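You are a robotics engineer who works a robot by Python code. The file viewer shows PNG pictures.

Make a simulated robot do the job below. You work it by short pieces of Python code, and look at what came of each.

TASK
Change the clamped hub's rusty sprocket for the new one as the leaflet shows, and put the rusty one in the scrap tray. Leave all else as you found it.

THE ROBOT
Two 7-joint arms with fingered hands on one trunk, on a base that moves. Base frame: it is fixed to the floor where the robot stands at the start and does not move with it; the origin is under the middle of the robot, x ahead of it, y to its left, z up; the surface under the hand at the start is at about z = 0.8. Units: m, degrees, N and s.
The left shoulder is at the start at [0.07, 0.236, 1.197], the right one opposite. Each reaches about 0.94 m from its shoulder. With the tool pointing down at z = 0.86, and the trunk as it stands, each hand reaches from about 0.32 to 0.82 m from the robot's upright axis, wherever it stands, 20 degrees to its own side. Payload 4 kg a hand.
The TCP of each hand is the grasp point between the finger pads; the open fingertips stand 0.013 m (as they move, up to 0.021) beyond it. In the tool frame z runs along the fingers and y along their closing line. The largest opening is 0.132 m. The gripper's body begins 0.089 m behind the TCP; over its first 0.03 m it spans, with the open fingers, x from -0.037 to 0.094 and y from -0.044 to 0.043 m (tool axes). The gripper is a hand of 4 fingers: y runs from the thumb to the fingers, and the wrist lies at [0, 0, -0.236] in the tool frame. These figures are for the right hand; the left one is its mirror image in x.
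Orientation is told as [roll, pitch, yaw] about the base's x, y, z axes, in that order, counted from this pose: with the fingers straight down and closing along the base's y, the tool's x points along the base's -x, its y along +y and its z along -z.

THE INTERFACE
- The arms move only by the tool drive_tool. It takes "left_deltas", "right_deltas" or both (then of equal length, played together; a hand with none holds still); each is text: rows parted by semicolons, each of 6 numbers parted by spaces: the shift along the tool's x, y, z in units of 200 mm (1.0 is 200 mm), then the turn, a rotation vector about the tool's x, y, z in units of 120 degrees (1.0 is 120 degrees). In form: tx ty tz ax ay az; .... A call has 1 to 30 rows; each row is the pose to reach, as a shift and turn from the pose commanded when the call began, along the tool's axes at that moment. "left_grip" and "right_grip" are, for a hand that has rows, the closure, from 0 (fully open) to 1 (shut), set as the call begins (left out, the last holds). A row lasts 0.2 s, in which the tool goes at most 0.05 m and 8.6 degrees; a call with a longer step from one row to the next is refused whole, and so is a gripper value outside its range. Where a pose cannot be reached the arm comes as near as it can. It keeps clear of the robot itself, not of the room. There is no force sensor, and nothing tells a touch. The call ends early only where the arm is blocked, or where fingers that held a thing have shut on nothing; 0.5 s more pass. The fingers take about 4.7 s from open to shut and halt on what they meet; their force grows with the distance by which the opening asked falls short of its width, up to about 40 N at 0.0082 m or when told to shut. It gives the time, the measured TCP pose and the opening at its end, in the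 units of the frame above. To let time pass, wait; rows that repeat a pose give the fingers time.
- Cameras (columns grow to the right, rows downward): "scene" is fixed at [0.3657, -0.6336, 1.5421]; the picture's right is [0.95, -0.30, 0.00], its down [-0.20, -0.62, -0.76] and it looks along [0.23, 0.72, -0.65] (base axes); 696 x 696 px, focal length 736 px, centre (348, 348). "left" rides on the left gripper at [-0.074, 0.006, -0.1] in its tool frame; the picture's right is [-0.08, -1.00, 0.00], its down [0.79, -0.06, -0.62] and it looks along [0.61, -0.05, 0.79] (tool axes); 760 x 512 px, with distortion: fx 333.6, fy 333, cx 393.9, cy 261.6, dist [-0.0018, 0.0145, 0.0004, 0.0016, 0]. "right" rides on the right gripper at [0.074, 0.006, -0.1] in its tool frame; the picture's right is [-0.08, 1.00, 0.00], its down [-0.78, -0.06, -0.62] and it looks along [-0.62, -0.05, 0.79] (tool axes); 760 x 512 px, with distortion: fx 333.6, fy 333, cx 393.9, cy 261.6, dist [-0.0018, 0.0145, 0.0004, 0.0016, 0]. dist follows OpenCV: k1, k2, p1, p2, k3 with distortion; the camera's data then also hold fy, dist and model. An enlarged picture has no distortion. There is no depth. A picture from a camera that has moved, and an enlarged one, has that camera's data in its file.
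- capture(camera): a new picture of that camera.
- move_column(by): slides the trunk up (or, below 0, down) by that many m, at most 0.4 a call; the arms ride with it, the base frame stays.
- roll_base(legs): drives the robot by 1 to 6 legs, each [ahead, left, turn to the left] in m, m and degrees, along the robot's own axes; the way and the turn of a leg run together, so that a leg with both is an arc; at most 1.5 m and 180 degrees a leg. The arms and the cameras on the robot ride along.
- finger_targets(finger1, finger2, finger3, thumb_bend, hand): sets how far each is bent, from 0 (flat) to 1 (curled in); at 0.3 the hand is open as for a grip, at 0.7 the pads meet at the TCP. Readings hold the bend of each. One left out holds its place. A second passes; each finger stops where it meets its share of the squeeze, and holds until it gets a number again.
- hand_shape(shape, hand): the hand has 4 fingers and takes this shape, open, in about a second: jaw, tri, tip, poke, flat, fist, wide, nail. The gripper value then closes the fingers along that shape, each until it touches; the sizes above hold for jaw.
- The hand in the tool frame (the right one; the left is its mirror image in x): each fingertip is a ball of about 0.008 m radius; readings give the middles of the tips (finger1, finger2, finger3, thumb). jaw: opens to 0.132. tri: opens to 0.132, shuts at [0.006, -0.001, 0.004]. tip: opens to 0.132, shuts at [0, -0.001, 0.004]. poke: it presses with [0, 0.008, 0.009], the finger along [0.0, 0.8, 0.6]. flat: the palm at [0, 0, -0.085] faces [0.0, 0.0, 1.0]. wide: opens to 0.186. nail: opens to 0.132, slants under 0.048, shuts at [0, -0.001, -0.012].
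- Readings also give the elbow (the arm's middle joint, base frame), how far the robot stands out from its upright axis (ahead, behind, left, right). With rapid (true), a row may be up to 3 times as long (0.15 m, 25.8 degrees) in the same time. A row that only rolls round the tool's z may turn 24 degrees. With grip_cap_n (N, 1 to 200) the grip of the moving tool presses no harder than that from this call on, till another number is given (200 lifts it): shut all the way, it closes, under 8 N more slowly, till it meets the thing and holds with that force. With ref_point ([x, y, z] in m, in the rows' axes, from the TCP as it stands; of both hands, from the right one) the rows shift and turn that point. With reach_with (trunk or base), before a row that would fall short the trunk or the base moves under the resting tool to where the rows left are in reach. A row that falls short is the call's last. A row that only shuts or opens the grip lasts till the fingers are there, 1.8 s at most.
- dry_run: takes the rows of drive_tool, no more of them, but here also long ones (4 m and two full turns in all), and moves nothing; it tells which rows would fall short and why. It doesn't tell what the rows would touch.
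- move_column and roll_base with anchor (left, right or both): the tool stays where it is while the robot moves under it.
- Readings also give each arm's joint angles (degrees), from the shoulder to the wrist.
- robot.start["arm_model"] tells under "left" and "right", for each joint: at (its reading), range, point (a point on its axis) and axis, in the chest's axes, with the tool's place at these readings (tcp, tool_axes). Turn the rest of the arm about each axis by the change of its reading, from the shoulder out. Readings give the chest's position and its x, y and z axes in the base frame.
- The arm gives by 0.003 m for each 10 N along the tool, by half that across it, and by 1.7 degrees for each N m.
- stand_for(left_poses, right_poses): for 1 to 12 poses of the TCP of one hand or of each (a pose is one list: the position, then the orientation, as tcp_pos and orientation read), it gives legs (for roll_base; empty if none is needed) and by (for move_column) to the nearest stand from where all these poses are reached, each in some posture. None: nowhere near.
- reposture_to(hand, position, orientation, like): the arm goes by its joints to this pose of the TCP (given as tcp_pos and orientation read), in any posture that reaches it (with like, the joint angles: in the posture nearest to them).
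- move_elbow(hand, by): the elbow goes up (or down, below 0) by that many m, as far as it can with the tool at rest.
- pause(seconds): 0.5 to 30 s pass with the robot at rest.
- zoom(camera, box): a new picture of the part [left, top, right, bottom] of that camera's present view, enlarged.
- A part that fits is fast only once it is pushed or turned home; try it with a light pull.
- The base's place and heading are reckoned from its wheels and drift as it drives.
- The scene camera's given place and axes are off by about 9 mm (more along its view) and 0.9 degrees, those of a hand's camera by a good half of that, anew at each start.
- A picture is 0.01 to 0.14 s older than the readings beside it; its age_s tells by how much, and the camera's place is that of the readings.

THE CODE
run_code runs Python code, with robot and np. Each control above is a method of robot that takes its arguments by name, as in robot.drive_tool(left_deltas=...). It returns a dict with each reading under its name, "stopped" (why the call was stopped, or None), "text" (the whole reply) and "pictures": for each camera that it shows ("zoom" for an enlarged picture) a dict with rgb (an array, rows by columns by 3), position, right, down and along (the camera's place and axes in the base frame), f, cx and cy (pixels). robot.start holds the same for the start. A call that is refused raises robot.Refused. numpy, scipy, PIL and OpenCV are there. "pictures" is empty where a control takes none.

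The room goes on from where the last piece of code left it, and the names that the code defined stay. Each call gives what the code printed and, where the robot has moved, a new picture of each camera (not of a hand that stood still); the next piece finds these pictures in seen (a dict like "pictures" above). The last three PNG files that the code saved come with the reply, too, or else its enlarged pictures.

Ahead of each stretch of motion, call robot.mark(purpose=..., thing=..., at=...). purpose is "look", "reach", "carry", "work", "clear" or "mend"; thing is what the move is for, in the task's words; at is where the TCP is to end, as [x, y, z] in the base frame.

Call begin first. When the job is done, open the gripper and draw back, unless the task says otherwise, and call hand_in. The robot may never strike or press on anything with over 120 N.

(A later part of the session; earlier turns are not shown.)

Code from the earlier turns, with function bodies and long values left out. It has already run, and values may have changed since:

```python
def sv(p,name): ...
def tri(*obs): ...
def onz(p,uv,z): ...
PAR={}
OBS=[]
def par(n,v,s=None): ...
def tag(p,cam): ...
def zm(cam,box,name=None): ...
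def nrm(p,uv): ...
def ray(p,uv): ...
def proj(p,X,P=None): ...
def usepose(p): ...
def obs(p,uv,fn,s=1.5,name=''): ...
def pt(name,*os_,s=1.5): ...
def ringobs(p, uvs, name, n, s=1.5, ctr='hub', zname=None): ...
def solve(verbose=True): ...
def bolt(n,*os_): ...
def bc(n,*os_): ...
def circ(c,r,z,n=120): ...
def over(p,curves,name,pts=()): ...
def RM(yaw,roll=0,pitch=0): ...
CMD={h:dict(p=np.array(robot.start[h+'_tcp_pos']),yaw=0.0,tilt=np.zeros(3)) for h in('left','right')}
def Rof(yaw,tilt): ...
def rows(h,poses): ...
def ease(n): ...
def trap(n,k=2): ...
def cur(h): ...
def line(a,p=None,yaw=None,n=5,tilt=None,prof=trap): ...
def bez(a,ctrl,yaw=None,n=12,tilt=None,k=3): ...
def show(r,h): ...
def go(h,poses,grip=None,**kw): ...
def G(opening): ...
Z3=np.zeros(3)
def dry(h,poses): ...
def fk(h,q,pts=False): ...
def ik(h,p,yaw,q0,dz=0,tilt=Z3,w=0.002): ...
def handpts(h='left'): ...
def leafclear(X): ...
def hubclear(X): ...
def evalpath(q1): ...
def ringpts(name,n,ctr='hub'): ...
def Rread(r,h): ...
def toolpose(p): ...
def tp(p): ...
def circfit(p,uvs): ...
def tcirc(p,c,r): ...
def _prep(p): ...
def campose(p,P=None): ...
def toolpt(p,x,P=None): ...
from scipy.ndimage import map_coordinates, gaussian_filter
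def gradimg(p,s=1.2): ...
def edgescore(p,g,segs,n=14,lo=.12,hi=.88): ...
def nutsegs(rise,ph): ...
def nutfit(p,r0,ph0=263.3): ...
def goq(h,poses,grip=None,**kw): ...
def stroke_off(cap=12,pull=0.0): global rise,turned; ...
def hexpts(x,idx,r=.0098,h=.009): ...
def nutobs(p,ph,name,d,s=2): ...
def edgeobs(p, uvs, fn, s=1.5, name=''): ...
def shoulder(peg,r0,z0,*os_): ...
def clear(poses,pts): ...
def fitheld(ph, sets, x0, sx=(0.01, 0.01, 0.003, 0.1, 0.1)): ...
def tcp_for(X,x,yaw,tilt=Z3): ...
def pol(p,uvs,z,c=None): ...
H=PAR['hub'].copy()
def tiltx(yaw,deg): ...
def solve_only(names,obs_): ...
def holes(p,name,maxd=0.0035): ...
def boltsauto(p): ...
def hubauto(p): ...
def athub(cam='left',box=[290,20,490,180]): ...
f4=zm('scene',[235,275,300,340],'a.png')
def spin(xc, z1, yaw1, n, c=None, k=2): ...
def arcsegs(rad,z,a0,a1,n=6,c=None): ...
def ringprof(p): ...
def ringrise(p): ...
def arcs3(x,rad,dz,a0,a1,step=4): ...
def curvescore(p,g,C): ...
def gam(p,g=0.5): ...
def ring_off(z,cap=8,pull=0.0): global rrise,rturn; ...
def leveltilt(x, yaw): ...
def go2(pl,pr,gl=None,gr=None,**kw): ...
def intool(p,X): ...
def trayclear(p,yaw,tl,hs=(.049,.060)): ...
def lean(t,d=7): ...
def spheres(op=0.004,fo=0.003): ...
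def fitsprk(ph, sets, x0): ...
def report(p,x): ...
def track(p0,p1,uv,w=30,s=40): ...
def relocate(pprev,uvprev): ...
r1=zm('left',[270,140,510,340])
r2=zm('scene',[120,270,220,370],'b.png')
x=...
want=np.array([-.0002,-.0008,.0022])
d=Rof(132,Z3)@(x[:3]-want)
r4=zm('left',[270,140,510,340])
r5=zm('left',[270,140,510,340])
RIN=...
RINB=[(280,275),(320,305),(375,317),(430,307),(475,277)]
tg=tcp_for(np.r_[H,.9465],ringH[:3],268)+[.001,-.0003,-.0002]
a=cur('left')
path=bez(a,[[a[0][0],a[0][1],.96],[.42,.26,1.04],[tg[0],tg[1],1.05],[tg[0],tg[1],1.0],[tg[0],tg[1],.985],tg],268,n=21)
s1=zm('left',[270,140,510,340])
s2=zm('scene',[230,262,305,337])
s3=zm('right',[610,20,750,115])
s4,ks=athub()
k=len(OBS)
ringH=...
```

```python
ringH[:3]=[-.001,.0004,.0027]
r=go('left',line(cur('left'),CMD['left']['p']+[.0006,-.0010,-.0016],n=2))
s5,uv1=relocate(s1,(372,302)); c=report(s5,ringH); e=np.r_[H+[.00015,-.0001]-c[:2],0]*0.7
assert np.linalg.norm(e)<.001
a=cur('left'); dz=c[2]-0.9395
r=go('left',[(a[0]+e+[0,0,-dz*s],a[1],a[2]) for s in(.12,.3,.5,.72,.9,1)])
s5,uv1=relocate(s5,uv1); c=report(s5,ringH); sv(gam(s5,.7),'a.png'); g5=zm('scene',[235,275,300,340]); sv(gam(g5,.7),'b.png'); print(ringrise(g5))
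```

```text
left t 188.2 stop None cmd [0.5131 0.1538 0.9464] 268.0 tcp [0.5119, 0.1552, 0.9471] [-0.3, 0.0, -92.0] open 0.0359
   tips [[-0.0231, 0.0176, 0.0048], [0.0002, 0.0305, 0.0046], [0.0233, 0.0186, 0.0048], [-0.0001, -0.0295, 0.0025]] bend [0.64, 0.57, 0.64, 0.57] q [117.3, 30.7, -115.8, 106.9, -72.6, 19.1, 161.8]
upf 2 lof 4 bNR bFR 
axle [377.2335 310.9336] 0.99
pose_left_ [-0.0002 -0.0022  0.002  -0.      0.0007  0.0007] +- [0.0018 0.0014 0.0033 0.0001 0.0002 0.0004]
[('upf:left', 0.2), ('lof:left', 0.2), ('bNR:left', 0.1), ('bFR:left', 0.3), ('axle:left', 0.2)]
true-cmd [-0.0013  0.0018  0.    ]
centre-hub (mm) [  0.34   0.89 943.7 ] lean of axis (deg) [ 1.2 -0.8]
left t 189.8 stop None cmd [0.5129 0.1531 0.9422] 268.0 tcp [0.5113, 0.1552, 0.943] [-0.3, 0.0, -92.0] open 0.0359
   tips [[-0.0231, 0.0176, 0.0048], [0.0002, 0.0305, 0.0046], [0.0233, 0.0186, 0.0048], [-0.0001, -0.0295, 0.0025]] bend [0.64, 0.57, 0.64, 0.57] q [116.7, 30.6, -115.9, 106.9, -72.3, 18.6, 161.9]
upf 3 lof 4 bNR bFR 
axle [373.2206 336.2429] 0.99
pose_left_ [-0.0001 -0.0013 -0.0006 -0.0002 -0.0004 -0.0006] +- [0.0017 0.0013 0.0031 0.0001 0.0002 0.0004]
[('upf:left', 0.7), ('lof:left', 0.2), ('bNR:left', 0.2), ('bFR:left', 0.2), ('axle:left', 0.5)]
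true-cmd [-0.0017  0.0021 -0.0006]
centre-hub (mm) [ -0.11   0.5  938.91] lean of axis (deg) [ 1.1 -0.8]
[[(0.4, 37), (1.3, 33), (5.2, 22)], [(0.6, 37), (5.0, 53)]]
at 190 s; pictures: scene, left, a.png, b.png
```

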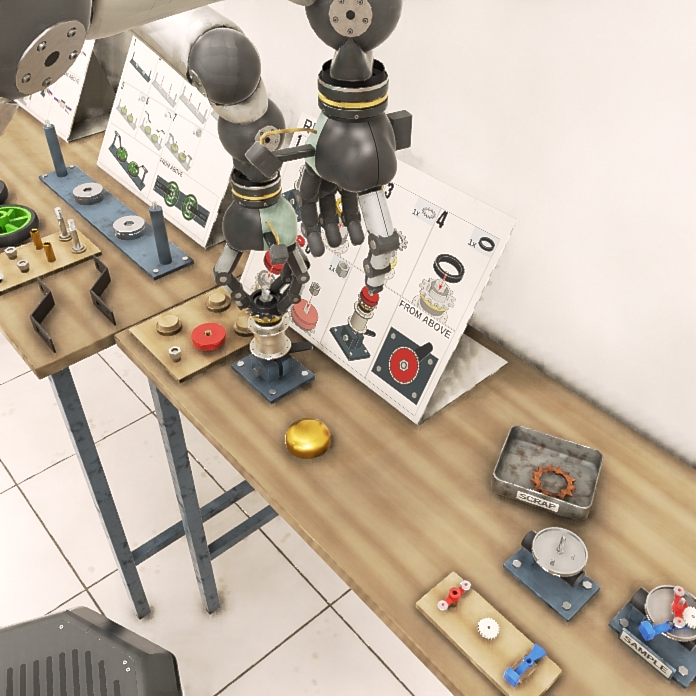

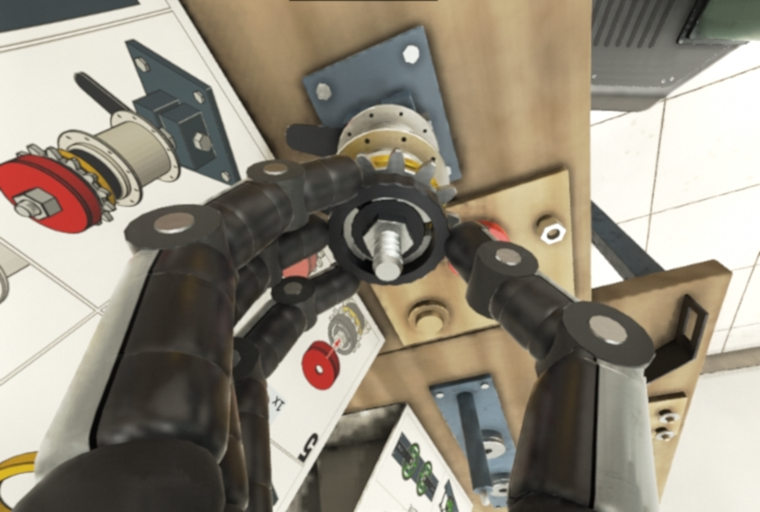

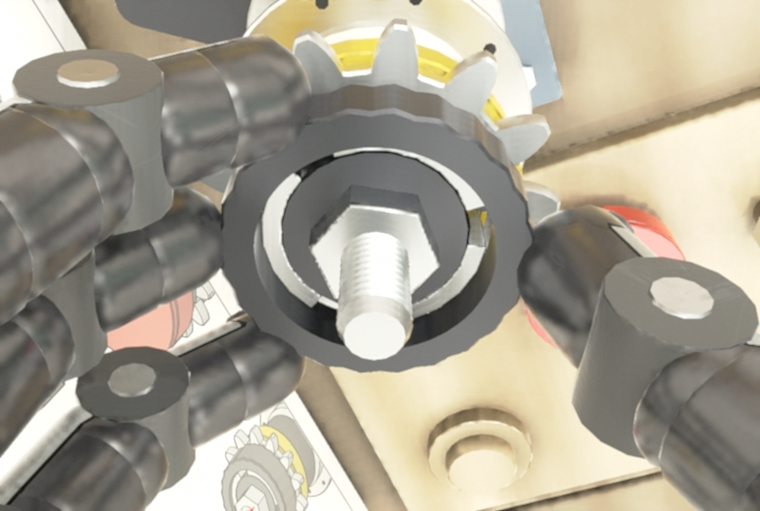

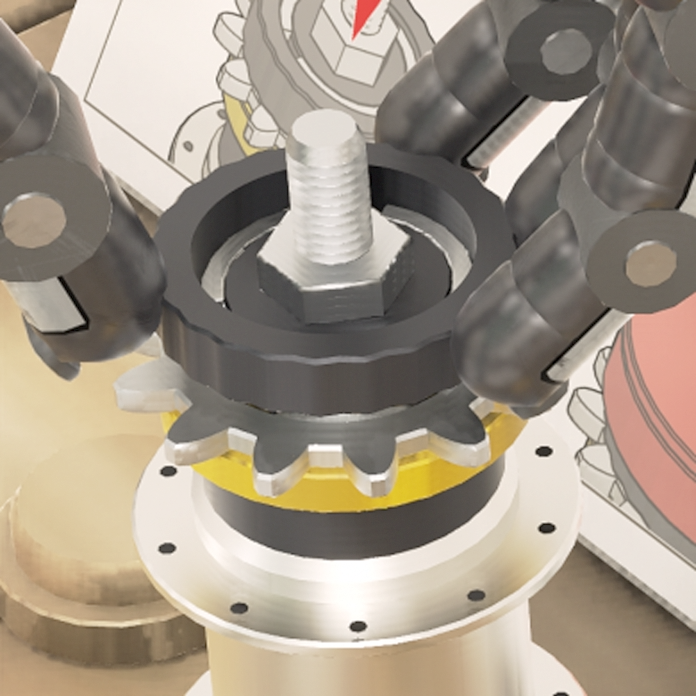

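```python
BIAS=np.array([.0011,-.0003,0]); XR=np.array([-.001,.0004])
robot.mark(purpose='work',thing='black ring: screw on',at=[H[0],H[1],.939])
r=go('left',line(cur('left'),CMD['left']['p']+[0,0,-.0022],n=3))
g5=zm('scene',[235,275,300,340]); sv(gam(g5,.7),'c.png'); print(ringrise(g5)); _=athub()
r=go('left',spin(XR,0.9389,-50,18,k=3))
g5=zm('scene',[235,275,300,340]); sv(gam(g5,.7),'b.png'); print(ringrise(g5)); s5=zm('left',[270,140,510,340]); sv(gam(s5,.7),'a.png'); _=athub()
```

```text
left t 190.8 stop None cmd [0.5129 0.1531 0.94  ] 268.0 tcp [0.5116, 0.1538, 0.9403] [-0.2, 0.0, -92.0] open 0.0359
   tips [[-0.0231, 0.0176, 0.0048], [0.0002, 0.0305, 0.0046], [0.0233, 0.0186, 0.0048], [-0.0001, -0.0295, 0.0025]] bend [0.64, 0.57, 0.64, 0.57] q [116.6, 30.6, -115.9, 106.9, -72.2, 18.3, 162.0]
[[(-0.5, 34), (7.1, 20)], [(3.0, 55), (8.8, 33)]]
upf 3 lof 4 bNR bFR 
pose_left_ [ 0.0004 -0.0012 -0.0001  0.001  -0.0001  0.0003] +- [0.0018 0.0017 0.0031 0.0001 0.0002 0.0005]
[('upf:left', 0.5), ('lof:left', 0.1), ('bNR:left', 0.3), ('bFR:left', 0.4)]
tcp-hub [-0.0003  0.0013  0.9402] true-cmd [-0.0015  0.0019  0.0003]
left t 194.9 stop None cmd [0.5119 0.1539 0.9389] -50.0 tcp [0.5119, 0.155, 0.9399] [-0.2, 0.2, -49.9] open 0.0344
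   tips [[-0.0231, 0.0176, 0.0048], [0.0002, 0.0305, 0.0046], [0.023, 0.017, 0.0044], [0.0002, -0.0303, 0.0045]] bend [0.64, 0.57, 0.64, 0.58] q [125.0, 26.3, -128.4, 108.6, -60.4, 22.9, -152.2]
[[(2.3, 26), (2.8, 24), (7.1, 21)], [(2.0, 59)]]
upf 3 lof 4 bFR 
pose_left_ [ 0.0009 -0.0001  0.0008 -0.0009 -0.      0.0005] +- [0.0018 0.0019 0.0034 0.0002 0.0002 0.0005]
[('upf:left', 0.2), ('lof:left', 0.1), ('bFR:left', 0.3)]
tcp-hub [-0.001   0.0011  0.9396] true-cmd [-0.0011  0.0009  0.0007]
at 195 s; pictures: scene, left, c.png, b.png, a.png
```

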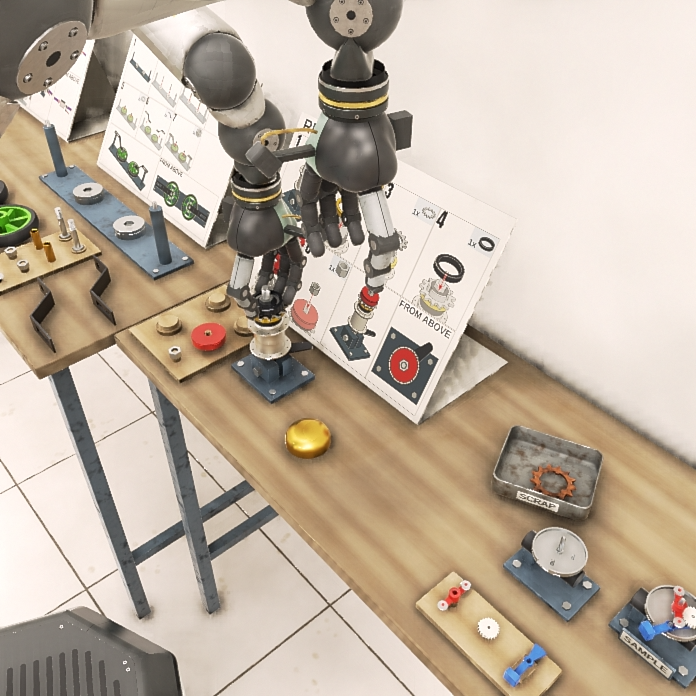

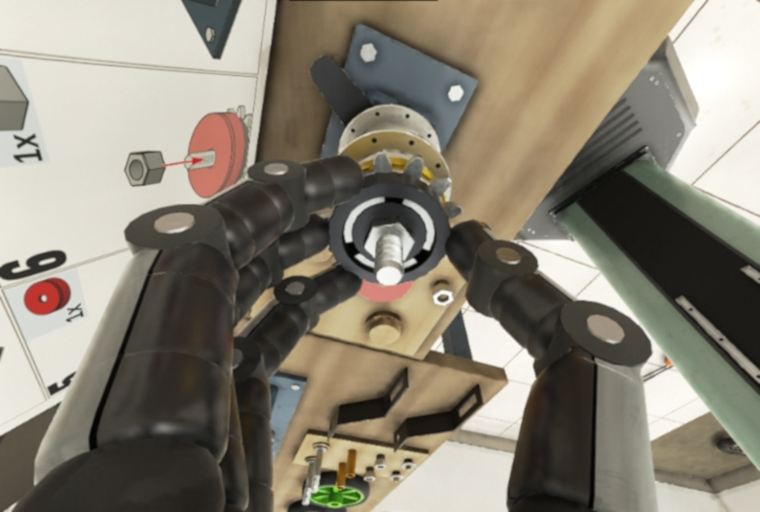

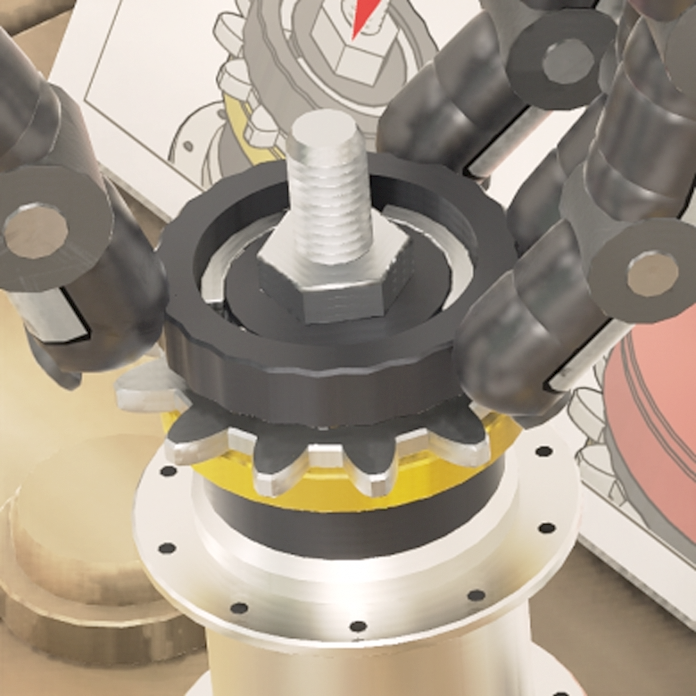

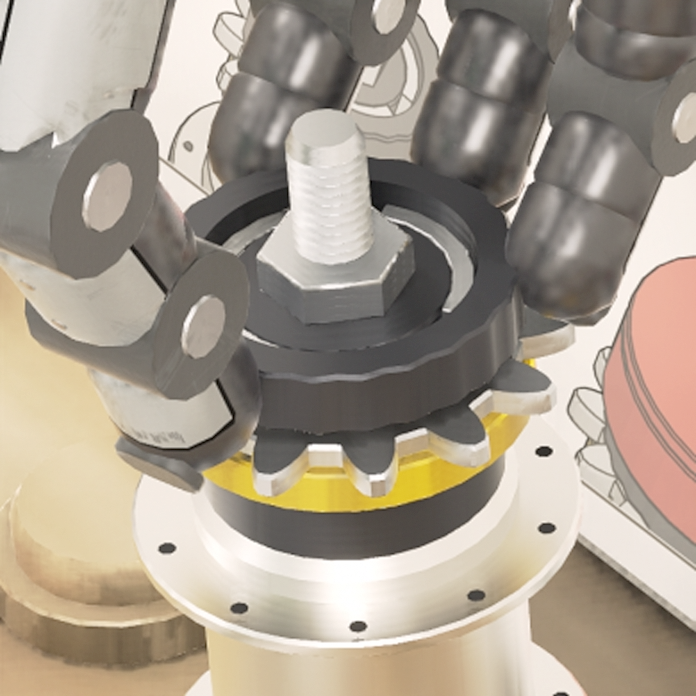

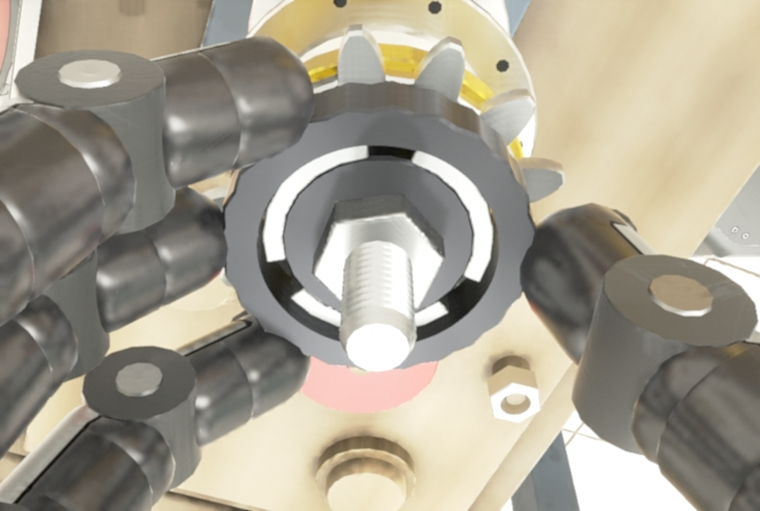

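```python
rrise=0.00225; XR=np.array([0,-.0003]); ZR=0.9255
robot.mark(purpose='reach',thing='black ring: new hold for the next turn',at=[H[0],H[1],ZR+rrise])
r=go('left',[cur('left')],G(0.062))
r=robot.hand_shape(shape='nail',hand='left')
path=spin(XR,0.939,268,18,k=4)
pe=path[-1][0].copy(); pe[2]=ZR+rrise
path=path+line(path[-1],pe,n=3)
r=go('left',path,G(0.048))
s5=zm('left',[250,140,530,340]); sv(gam(s5,.7),'c.png'); _=athub()
r=go('left',[cur('left')],1.0,grip_cap_n=12)
g5=zm('scene',[225,265,310,350]); sv(gam(g5,.7),'b.png'); s5=zm('left',[250,140,530,340]); sv(gam(s5,.7),'a.png'); _=athub()
```

```text
left t 196.6 stop None cmd [0.5119 0.1539 0.9389] -50.0 tcp [0.5094, 0.1555, 0.9387] [-0.2, 0.1, -49.7] open 0.0632
   tips [[-0.0224, 0.0393, 0.0051], [-0.0006, 0.0412, 0.0047], [0.023, 0.0386, 0.0058], [-0.0003, -0.0415, 0.0041]] bend [0.51, 0.5, 0.51, 0.51] q [125.0, 26.4, -128.5, 108.7, -60.3, 22.9, -152.1]
left t 202.0 stop None cmd [0.5131 0.1534 0.9277] 268.0 tcp [0.5123, 0.1539, 0.9295] [-0.2, -0.2, -91.8] open 0.049
   tips [[-0.0236, 0.1033, -0.0125], [0.0005, 0.0321, -0.0111], [0.0223, 0.1012, -0.012], [0.0, -0.0332, -0.0119]] bend [0.01, 0.59, 0.02, 0.42] q [115.7, 30.5, -116.9, 107.0, -70.8, 17.3, 162.2]
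upf 2 lof 4 bNR bFR 
pose_left_ [ 0.0004 -0.0012  0.0004  0.0014 -0.0008 -0.0008] +- [0.0018 0.0017 0.0032 0.0001 0.0002 0.0005]
[('upf:left', 0.2), ('lof:left', 0.2), ('bNR:left', 0.4), ('bFR:left', 0.4)]
tcp-hub [-0.0005  0.0014  0.9285] true-cmd [-0.0019  0.0017  0.0007]
left t 203.3 stop None cmd [0.5131 0.1534 0.9277] 268.0 tcp [0.5124, 0.1562, 0.9288] [-0.1, -0.2, -91.9] open 0.0392
   tips [[-0.0238, 0.0928, -0.0035], [0.0, 0.0285, -0.0114], [0.0233, 0.0941, -0.0043], [-0.0009, -0.0292, -0.0111]] bend [0.11, 0.62, 0.1, 0.45] q [115.7, 30.5, -116.9, 106.9, -70.9, 17.3, 162.1]
upf 2 lof 5 bNR bFR 
pose_left_ [-0.0014 -0.0019  0.0011  0.0001 -0.0001 -0.0012] +- [0.0018 0.0017 0.0031 0.0001 0.0002 0.0005]
[('upf:left', 0.4), ('lof:left', 4.3), ('bNR:left', 0.2), ('bFR:left', 0.2)]
tcp-hub [-0.0002  0.0017  0.9278] true-cmd [-0.0016  0.002   0.    ]
at 203 s; pictures: scene, left, c.png, b.png, a.png
```

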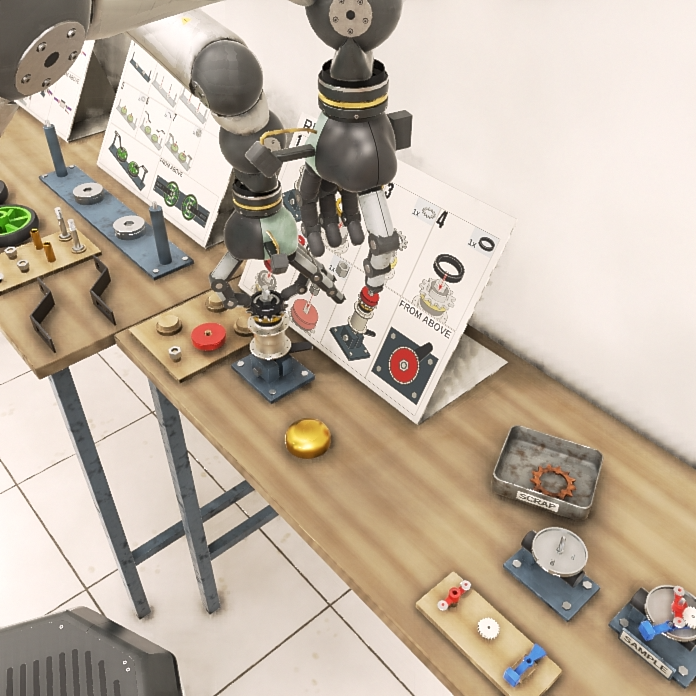

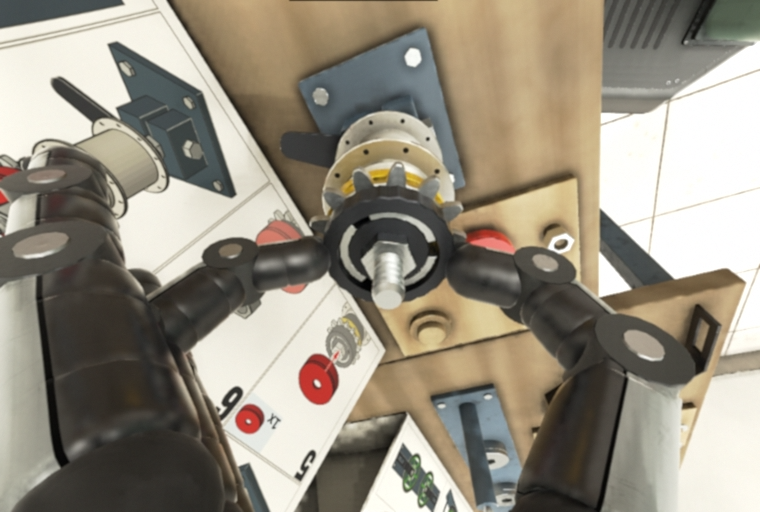

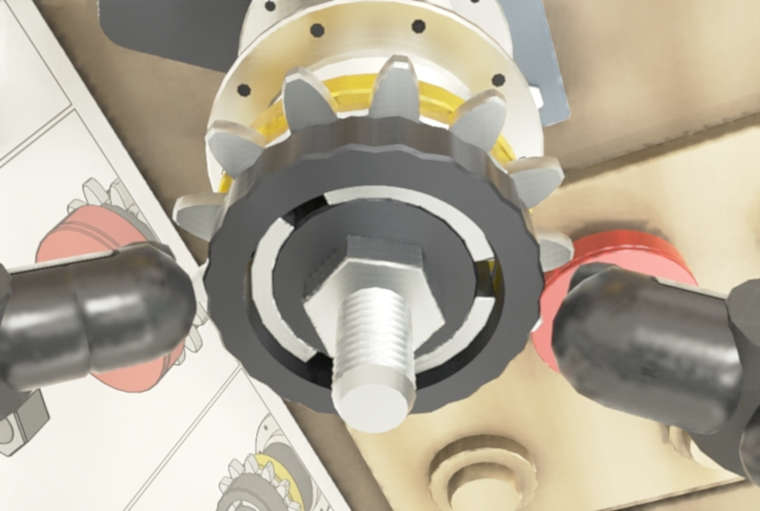

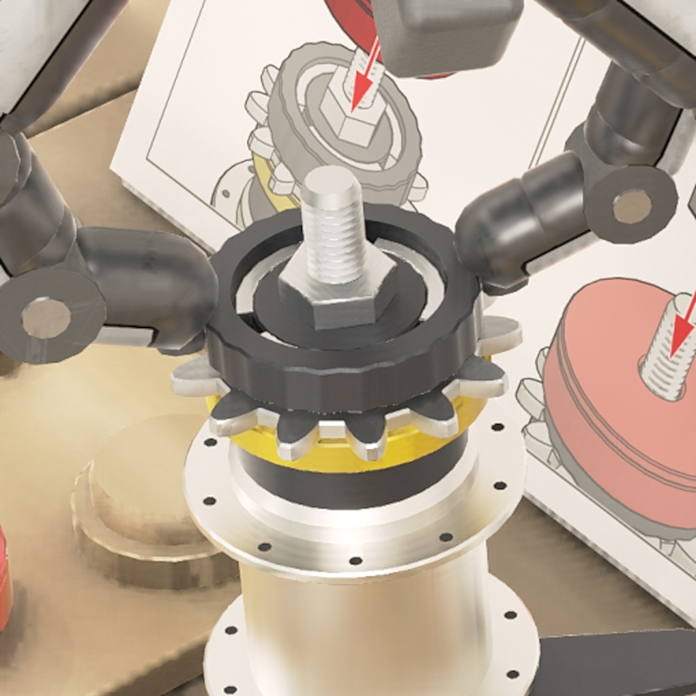

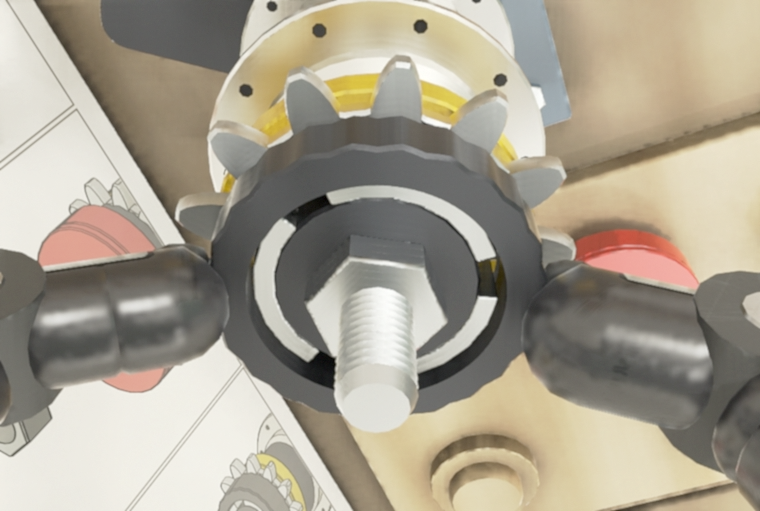

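```python
def ringcheck():
    g5=zm('scene',[235,275,300,340]); sv(gam(g5,.7),'b.png'); rr=ringrise(g5); print('expect',round(rrise*1000,2),rr); s5=zm('left',[250,140,530,340]); sv(gam(s5,.7),'a.png'); return rr,s5,g5
robot.mark(purpose='work',thing='black ring: screw on',at=[H[0],H[1],ZR+rrise-.0009])
rrise-=.00093
r=goq('left',spin(np.array([-.0012,0]),ZR+rrise,-50,18,k=3)); show(r,'left'); rr,s6,g5=ringcheck()
assert any(abs(z-0.1-rrise*1000)<.25 for z,s in rr[0]) and r['left_opening']>0.036
def ring_regrip(cap):
    robot.mark(purpose='reach',thing='black ring: new hold for the next turn',at=[H[0],H[1],ZR+rrise])
    path=spin(XR,ZR+rrise,268,17); path=[(p+np.array([.0003,-.0012,0])*(i+1)/17,y,t) for i,(p,y,t) in enumerate(path)]
    r=goq('left',[cur('left')]+path,G(0.050))
ring_regrip(12); _=athub()
robot.mark(purpose='work',thing='black ring: screw on',at=[H[0],H[1],ZR+rrise-.0009])
rrise-=.00093
r=goq('left',[cur('left')]+spin(XR,ZR+rrise,-50,18,k=3),1.0,grip_cap_n=12); show(r,'left'); rr,s6,g5=ringcheck(); _=athub()
```

```text
left t 207.4 stop None cmd [0.5121 0.1543 0.9268] -50.0 tcp [0.5113, 0.1557, 0.9297] [0.0, -0.2, -49.9] open 0.0387
   tips [[-0.0234, 0.0919, -0.0046], [-0.0005, 0.0264, -0.0115], [0.0226, 0.0933, -0.0044], [0.0, -0.0285, -0.0132]] bend [0.12, 0.63, 0.1, 0.44] q [124.2, 26.2, -129.4, 108.8, -58.9, 21.6, -152.0]
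expect 1.32 [[(1.4, 78), (2.3, 68)], [(1.2, 69)]]
upf 2 lof 4 bNR bFR 
pose_left_ [ 0.0007 -0.0006  0.0024 -0.0007  0.0007  0.0001] +- [0.0018 0.0017 0.0032 0.0001 0.0002 0.0005]
[('upf:left', 0.2), ('lof:left', 0.1), ('bNR:left', 0.2), ('bFR:left', 0.3)]
tcp-hub [-0.0006  0.0001  0.9265] true-cmd [-0.0023  0.0016 -0.0003]
left t 217.2 stop None cmd [0.5131 0.1536 0.9259] -50.0 tcp [0.5119, 0.1521, 0.9293] [-0.1, 0.0, -50.4] open 0.0402
   tips [[-0.0225, 0.0927, -0.0041], [0.0004, 0.0284, -0.011], [0.0228, 0.0927, -0.0035], [0.0007, -0.028, -0.0116]] bend [0.13, 0.62, 0.12, 0.45] q [124.0, 25.9, -129.3, 108.5, -58.9, 21.6, -152.3]
expect 0.39 [[(0.5, 73), (2.3, 65)], [(0.2, 73)]]
upf 2 lof 4 bFR 
pose_left_ [ 0.0026  0.0006  0.003   0.0007  0.     -0.0007] +- [0.002  0.0019 0.0037 0.0002 0.0002 0.0005]
[('upf:left', 0.2), ('lof:left', 0.1), ('bFR:left', 0.5)]
tcp-hub [-0.0006 -0.0005  0.9278] true-cmd [-0.0019 -0.0003  0.0019]
at 217 s; pictures: scene, left, b.png, a.png
```

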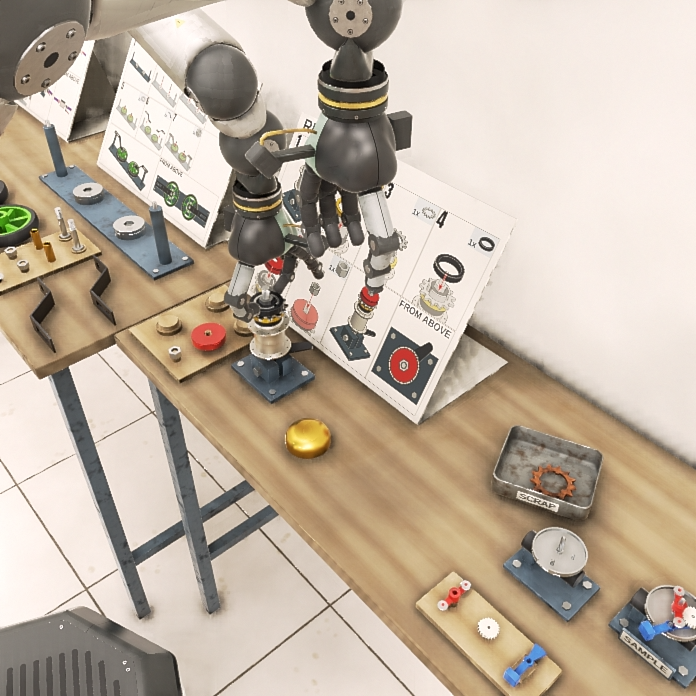

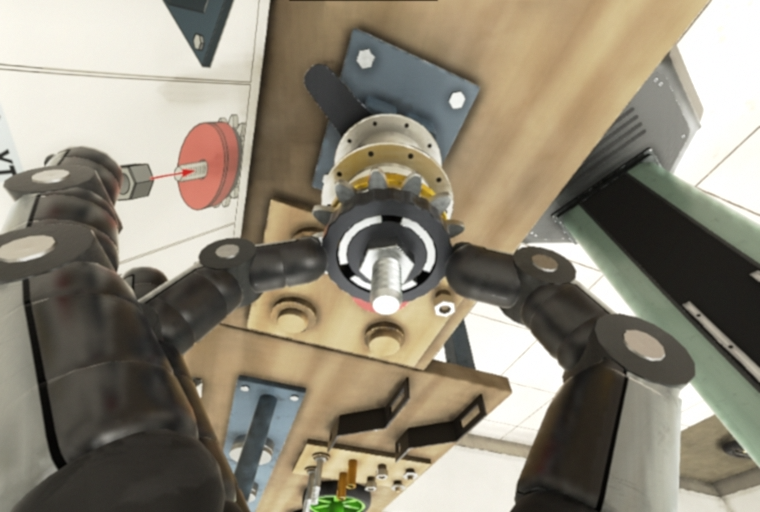

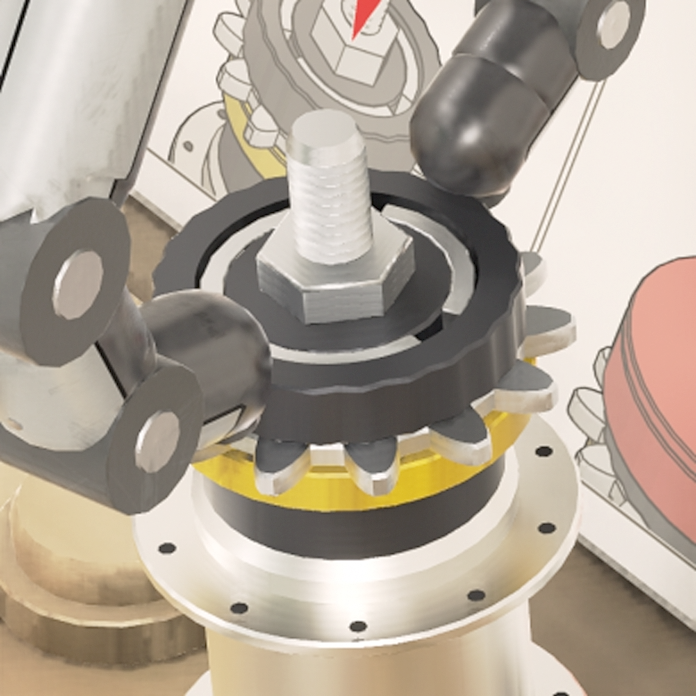

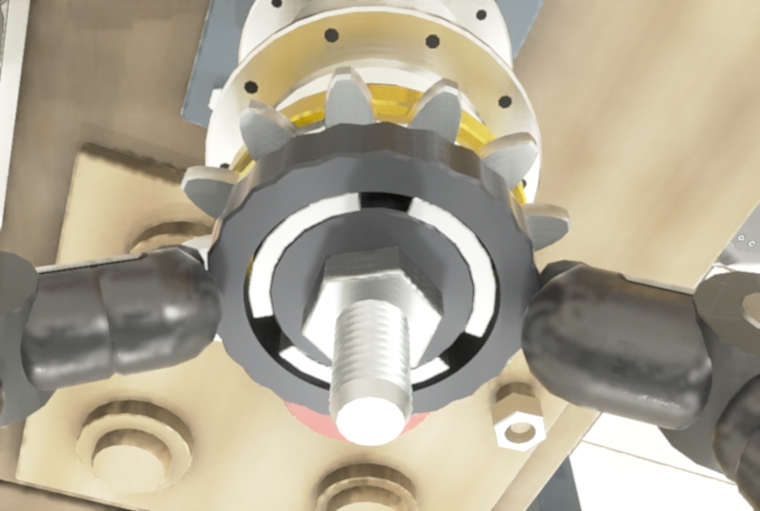

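```python
def scallop(p,a0,a1,z=None):
    # phase (deg, mod 18) of the knurls along the top outer edge
    z=PAR['ringT'][0]+rrise if z is None else z
    A=np.radians(np.arange(a0,a1,.5)); Rr=np.arange(.0215,.0250,.00005); g=gaussian_filter((p['rgb'].astype(float)/255).mean(2)**.5,1.0)
    X=np.array([[H[0]+r_*np.cos(a),H[1]+r_*np.sin(a),z] for r_ in Rr for a in A]); q=proj(p,X)
    I=map_coordinates(g,[q[:,1]-.5,q[:,0]-.5],order=1).reshape(len(Rr),len(A)); return I
def lagshift(I0,I1):
    w=np.hanning(I0.shape[1]); e=np.exp(-1j*20*np.radians(np.arange(I0.shape[1])*.5))
    F=lambda I:((I-(I*w).sum(1,keepdims=True)/w.sum())*w)@e
    s=np.vdot(F(I0),F(I1)); return round(float(-np.degrees(np.angle(s))/20),1),round(float(abs(s)/np.linalg.norm(F(I0))/np.linalg.norm(F(I1))),2)
robot.mark(purpose='reach',thing='black ring: new hold for the last turn',at=[H[0],H[1],ZR+rrise])
path=spin(XR,ZR+rrise-.0002,230,15); path=[(p+np.array([.0003,-.0010,0])*(i+1)/15,y,t) for i,(p,y,t) in enumerate(path)]
r=goq('left',[cur('left')]+path,G(0.050)); _=athub()
gs=zm('scene',[235,275,300,340]); I0=scallop(gs,225,275)
robot.mark(purpose='work',thing='black ring: screw home',at=[H[0],H[1],ZR])
rrise=0.00005
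r=goq('left',[cur('left')]+spin(XR,ZR,110,9,k=3),1.0,grip_cap_n=16); show(r,'left'); rr,s6,g5=ringcheck(); _=athub()
I1=scallop(g5,225,275); print('ring turned (mod 18)',lagshift(I0,I1),'hand',(-120+9)%18-9)
Ia=scallop(g5,240,300)
r=goq('left',spin(XR,ZR,86,5)); show(r,'left'); sv(gam(s6,.7),'c.png'); rr,s7,g6=ringcheck(); _=athub()
Ib=scallop(g6,240,300); print('ring turned (mod 18)',lagshift(Ia,Ib),'hand',(-24+9)%18-9)
```

```text
upf 2 lof 5 bNL bNR bFR 
pose_left_ [-0.0005 -0.0037 -0.0022  0.0017 -0.0008 -0.0006] +- [0.0016 0.0017 0.0027 0.0001 0.0002 0.0004]
[('upf:left', 0.2), ('lof:left', 5.5), ('bNL:left', 1.1), ('bNR:left', 0.3), ('bFR:left', 0.1)]
tcp-hub [0.0003 0.0003 0.9257] true-cmd [-0.0013  0.0018  0.    ]
left t 224.7 stop None cmd [0.5125 0.1533 0.9255] 110.0 tcp [0.5119, 0.1544, 0.9265] [0.2, -0.1, 109.8] open 0.0386
   tips [[-0.0228, 0.0785, 0.0033], [0.0001, 0.0277, -0.0108], [0.0229, 0.0818, 0.0017], [-0.0002, -0.0282, -0.012]] bend [0.26, 0.63, 0.22, 0.45] q [121.9, 27.1, -126.4, 108.2, -61.9, 20.4, 6.8]
expect 0.05 [[(0.1, 78), (2.3, 69)], [(-0.2, 70)]]
upf 2 lof 3 bNL bFL 
pose_left_ [ 0.0009 -0.0002  0.011   0.0009 -0.0009  0.0005] +- [0.0019 0.0017 0.0038 0.0001 0.0002 0.0005]
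[('upf:left', 0.3), ('lof:left', 0.3), ('bNL:left', 0.5), ('bFL:left', 0.2)]
tcp-hub [ 0.0007 -0.0008  0.9256] true-cmd [-0.0001 -0.0004  0.0001]
ring turned (mod 18) (-0.5, 0.94) hand 6
left t 225.9 stop None cmd [0.5125 0.1534 0.9255] 86.0 tcp [0.5118, 0.1543, 0.9264] [-0.1, 0.3, 86.1] open 0.0386
   tips [[-0.0228, 0.0785, 0.0033], [0.0001, 0.0277, -0.0108], [0.0229, 0.0818, 0.0017], [-0.0002, -0.0282, -0.012]] bend [0.26, 0.63, 0.22, 0.45] q [121.7, 27.6, -125.9, 108.3, -62.2, 20.1, -17.0]
expect 0.05 [[(0.1, 77), (2.4, 67)], [(-0.2, 71)]]
upf 2 lof 5 bNL bFL 
pose_left_ [ 0.0002  0.0004  0.0191  0.0006 -0.0012 -0.0007] +- [0.0018 0.0017 0.0031 0.0001 0.0002 0.0005]
[('upf:left', 0.3), ('lof:left', 5.9), ('bNL:left', 0.5), ('bFL:left', 0.6)]
tcp-hub [ 0.0002 -0.0011  0.9254] true-cmd [-0.0006 -0.0008 -0.0001]
ring turned (mod 18) (8.1, 0.96) hand -6
at 226 s; pictures: scene, left, c.png, b.png, a.png
```

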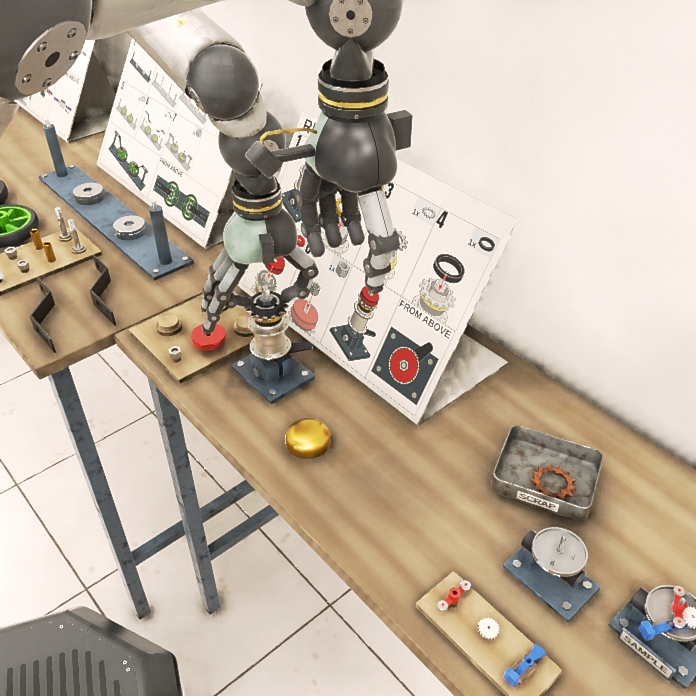

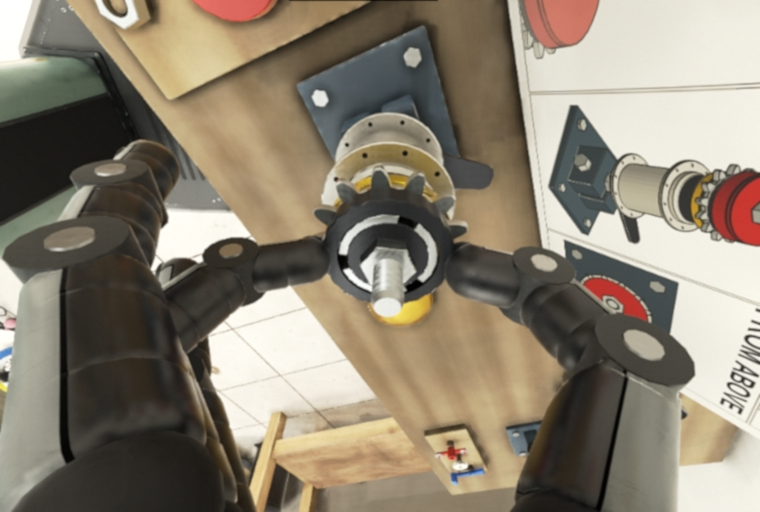

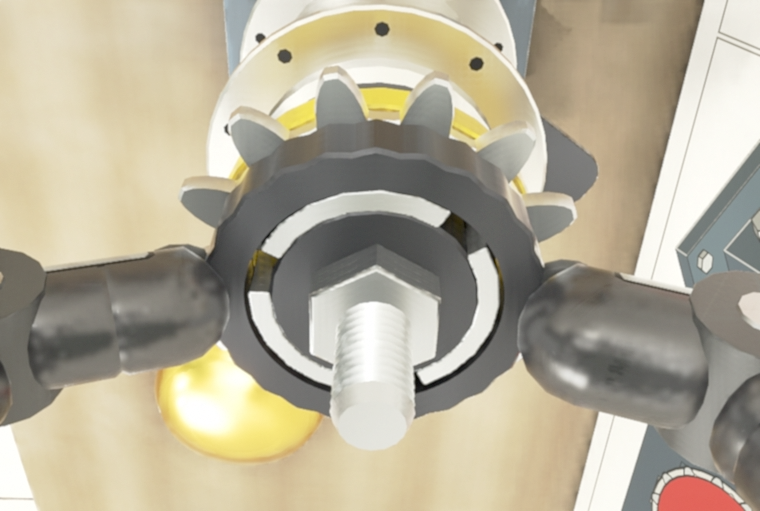

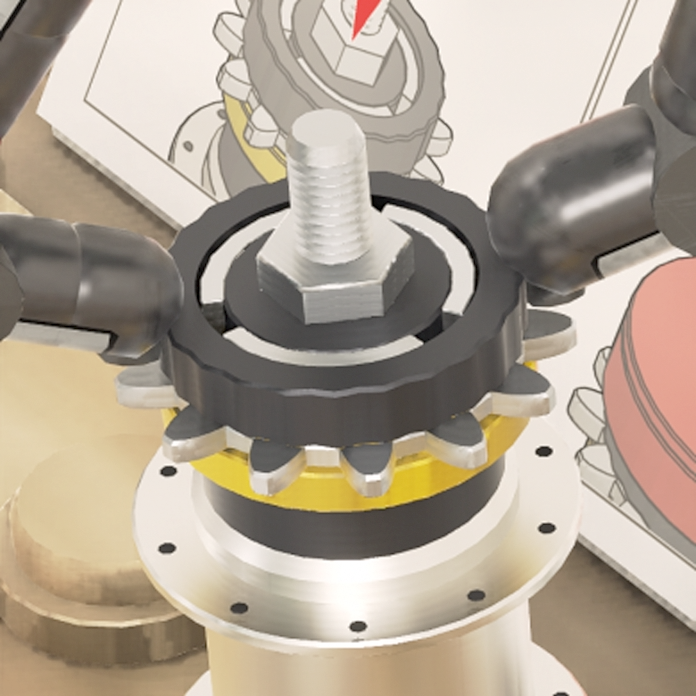

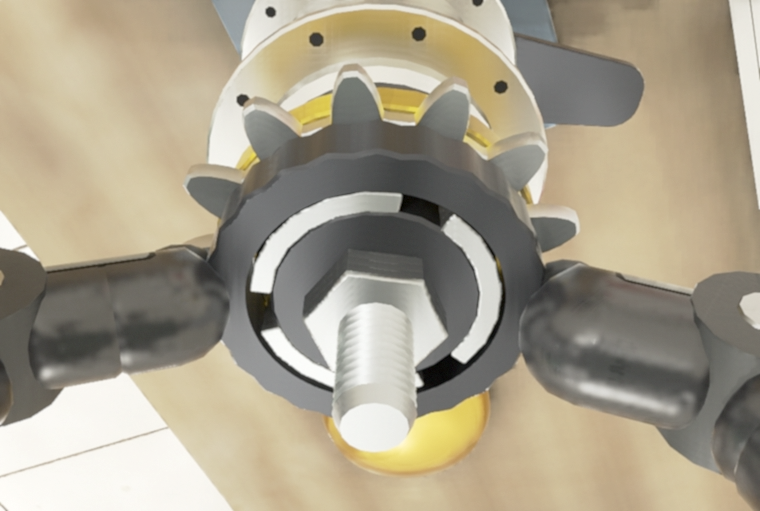

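```python
def lagshift(I0,I1,n=24):
    w=np.hanning(I0.shape[1]); e=np.exp(-1j*n*np.radians(np.arange(I0.shape[1])*.5))
    F=lambda I:((I-(I*w).sum(1,keepdims=True)/w.sum())*w)@e
    s=np.vdot(F(I0),F(I1)); return round(float(-np.degrees(np.angle(s))/n),1),round(float(abs(s)/np.linalg.norm(F(I0))/np.linalg.norm(F(I1))),2)
print('last step (hand +6 mod 15)',lagshift(Ia,Ib),'against the start',lagshift(scallop(f4,240,300),Ib))
r=goq('left',spin(XR,ZR,76,4)); show(r,'left'); rr,s8,g7=ringcheck(); _=athub()
Ic=scallop(g7,240,300); print('ring turned (mod 15)',lagshift(Ib,Ic),'hand +5','against the start',lagshift(scallop(f4,240,300),Ic))
```

```text
last step (hand +6 mod 15) (6.7, 0.97) against the start (-6.8, 0.99)
left t 226.9 stop None cmd [0.5125 0.1534 0.9255] 76.0 tcp [0.5117, 0.1543, 0.9265] [0.3, 0.2, 76.3] open 0.0383
   tips [[-0.0228, 0.0785, 0.0033], [0.0005, 0.0267, -0.0112], [0.0229, 0.0818, 0.0017], [-0.0002, -0.0282, -0.012]] bend [0.26, 0.63, 0.22, 0.45] q [122.2, 27.1, -126.8, 108.2, -61.5, 20.7, -26.7]
expect 0.05 [[(0.1, 76), (2.4, 67)], [(-0.2, 72)]]
upf 2 lof 4 bNL bFL 
pose_left_ [ 0.0025 -0.0008  0.0028  0.0009 -0.0012 -0.0002] +- [0.0019 0.0017 0.0033 0.0001 0.0002 0.0005]
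[('upf:left', 0.3), ('lof:left', 0.3), ('bNL:left', 0.8), ('bFL:left', 0.3)]
tcp-hub [-0.0001 -0.0007  0.9263] true-cmd [-0.0009 -0.0005  0.0008]
ring turned (mod 15) (4.4, 0.97) hand +5 against the start (-2.4, 0.98)
at 227 s; pictures: scene, left, b.png, a.png
```

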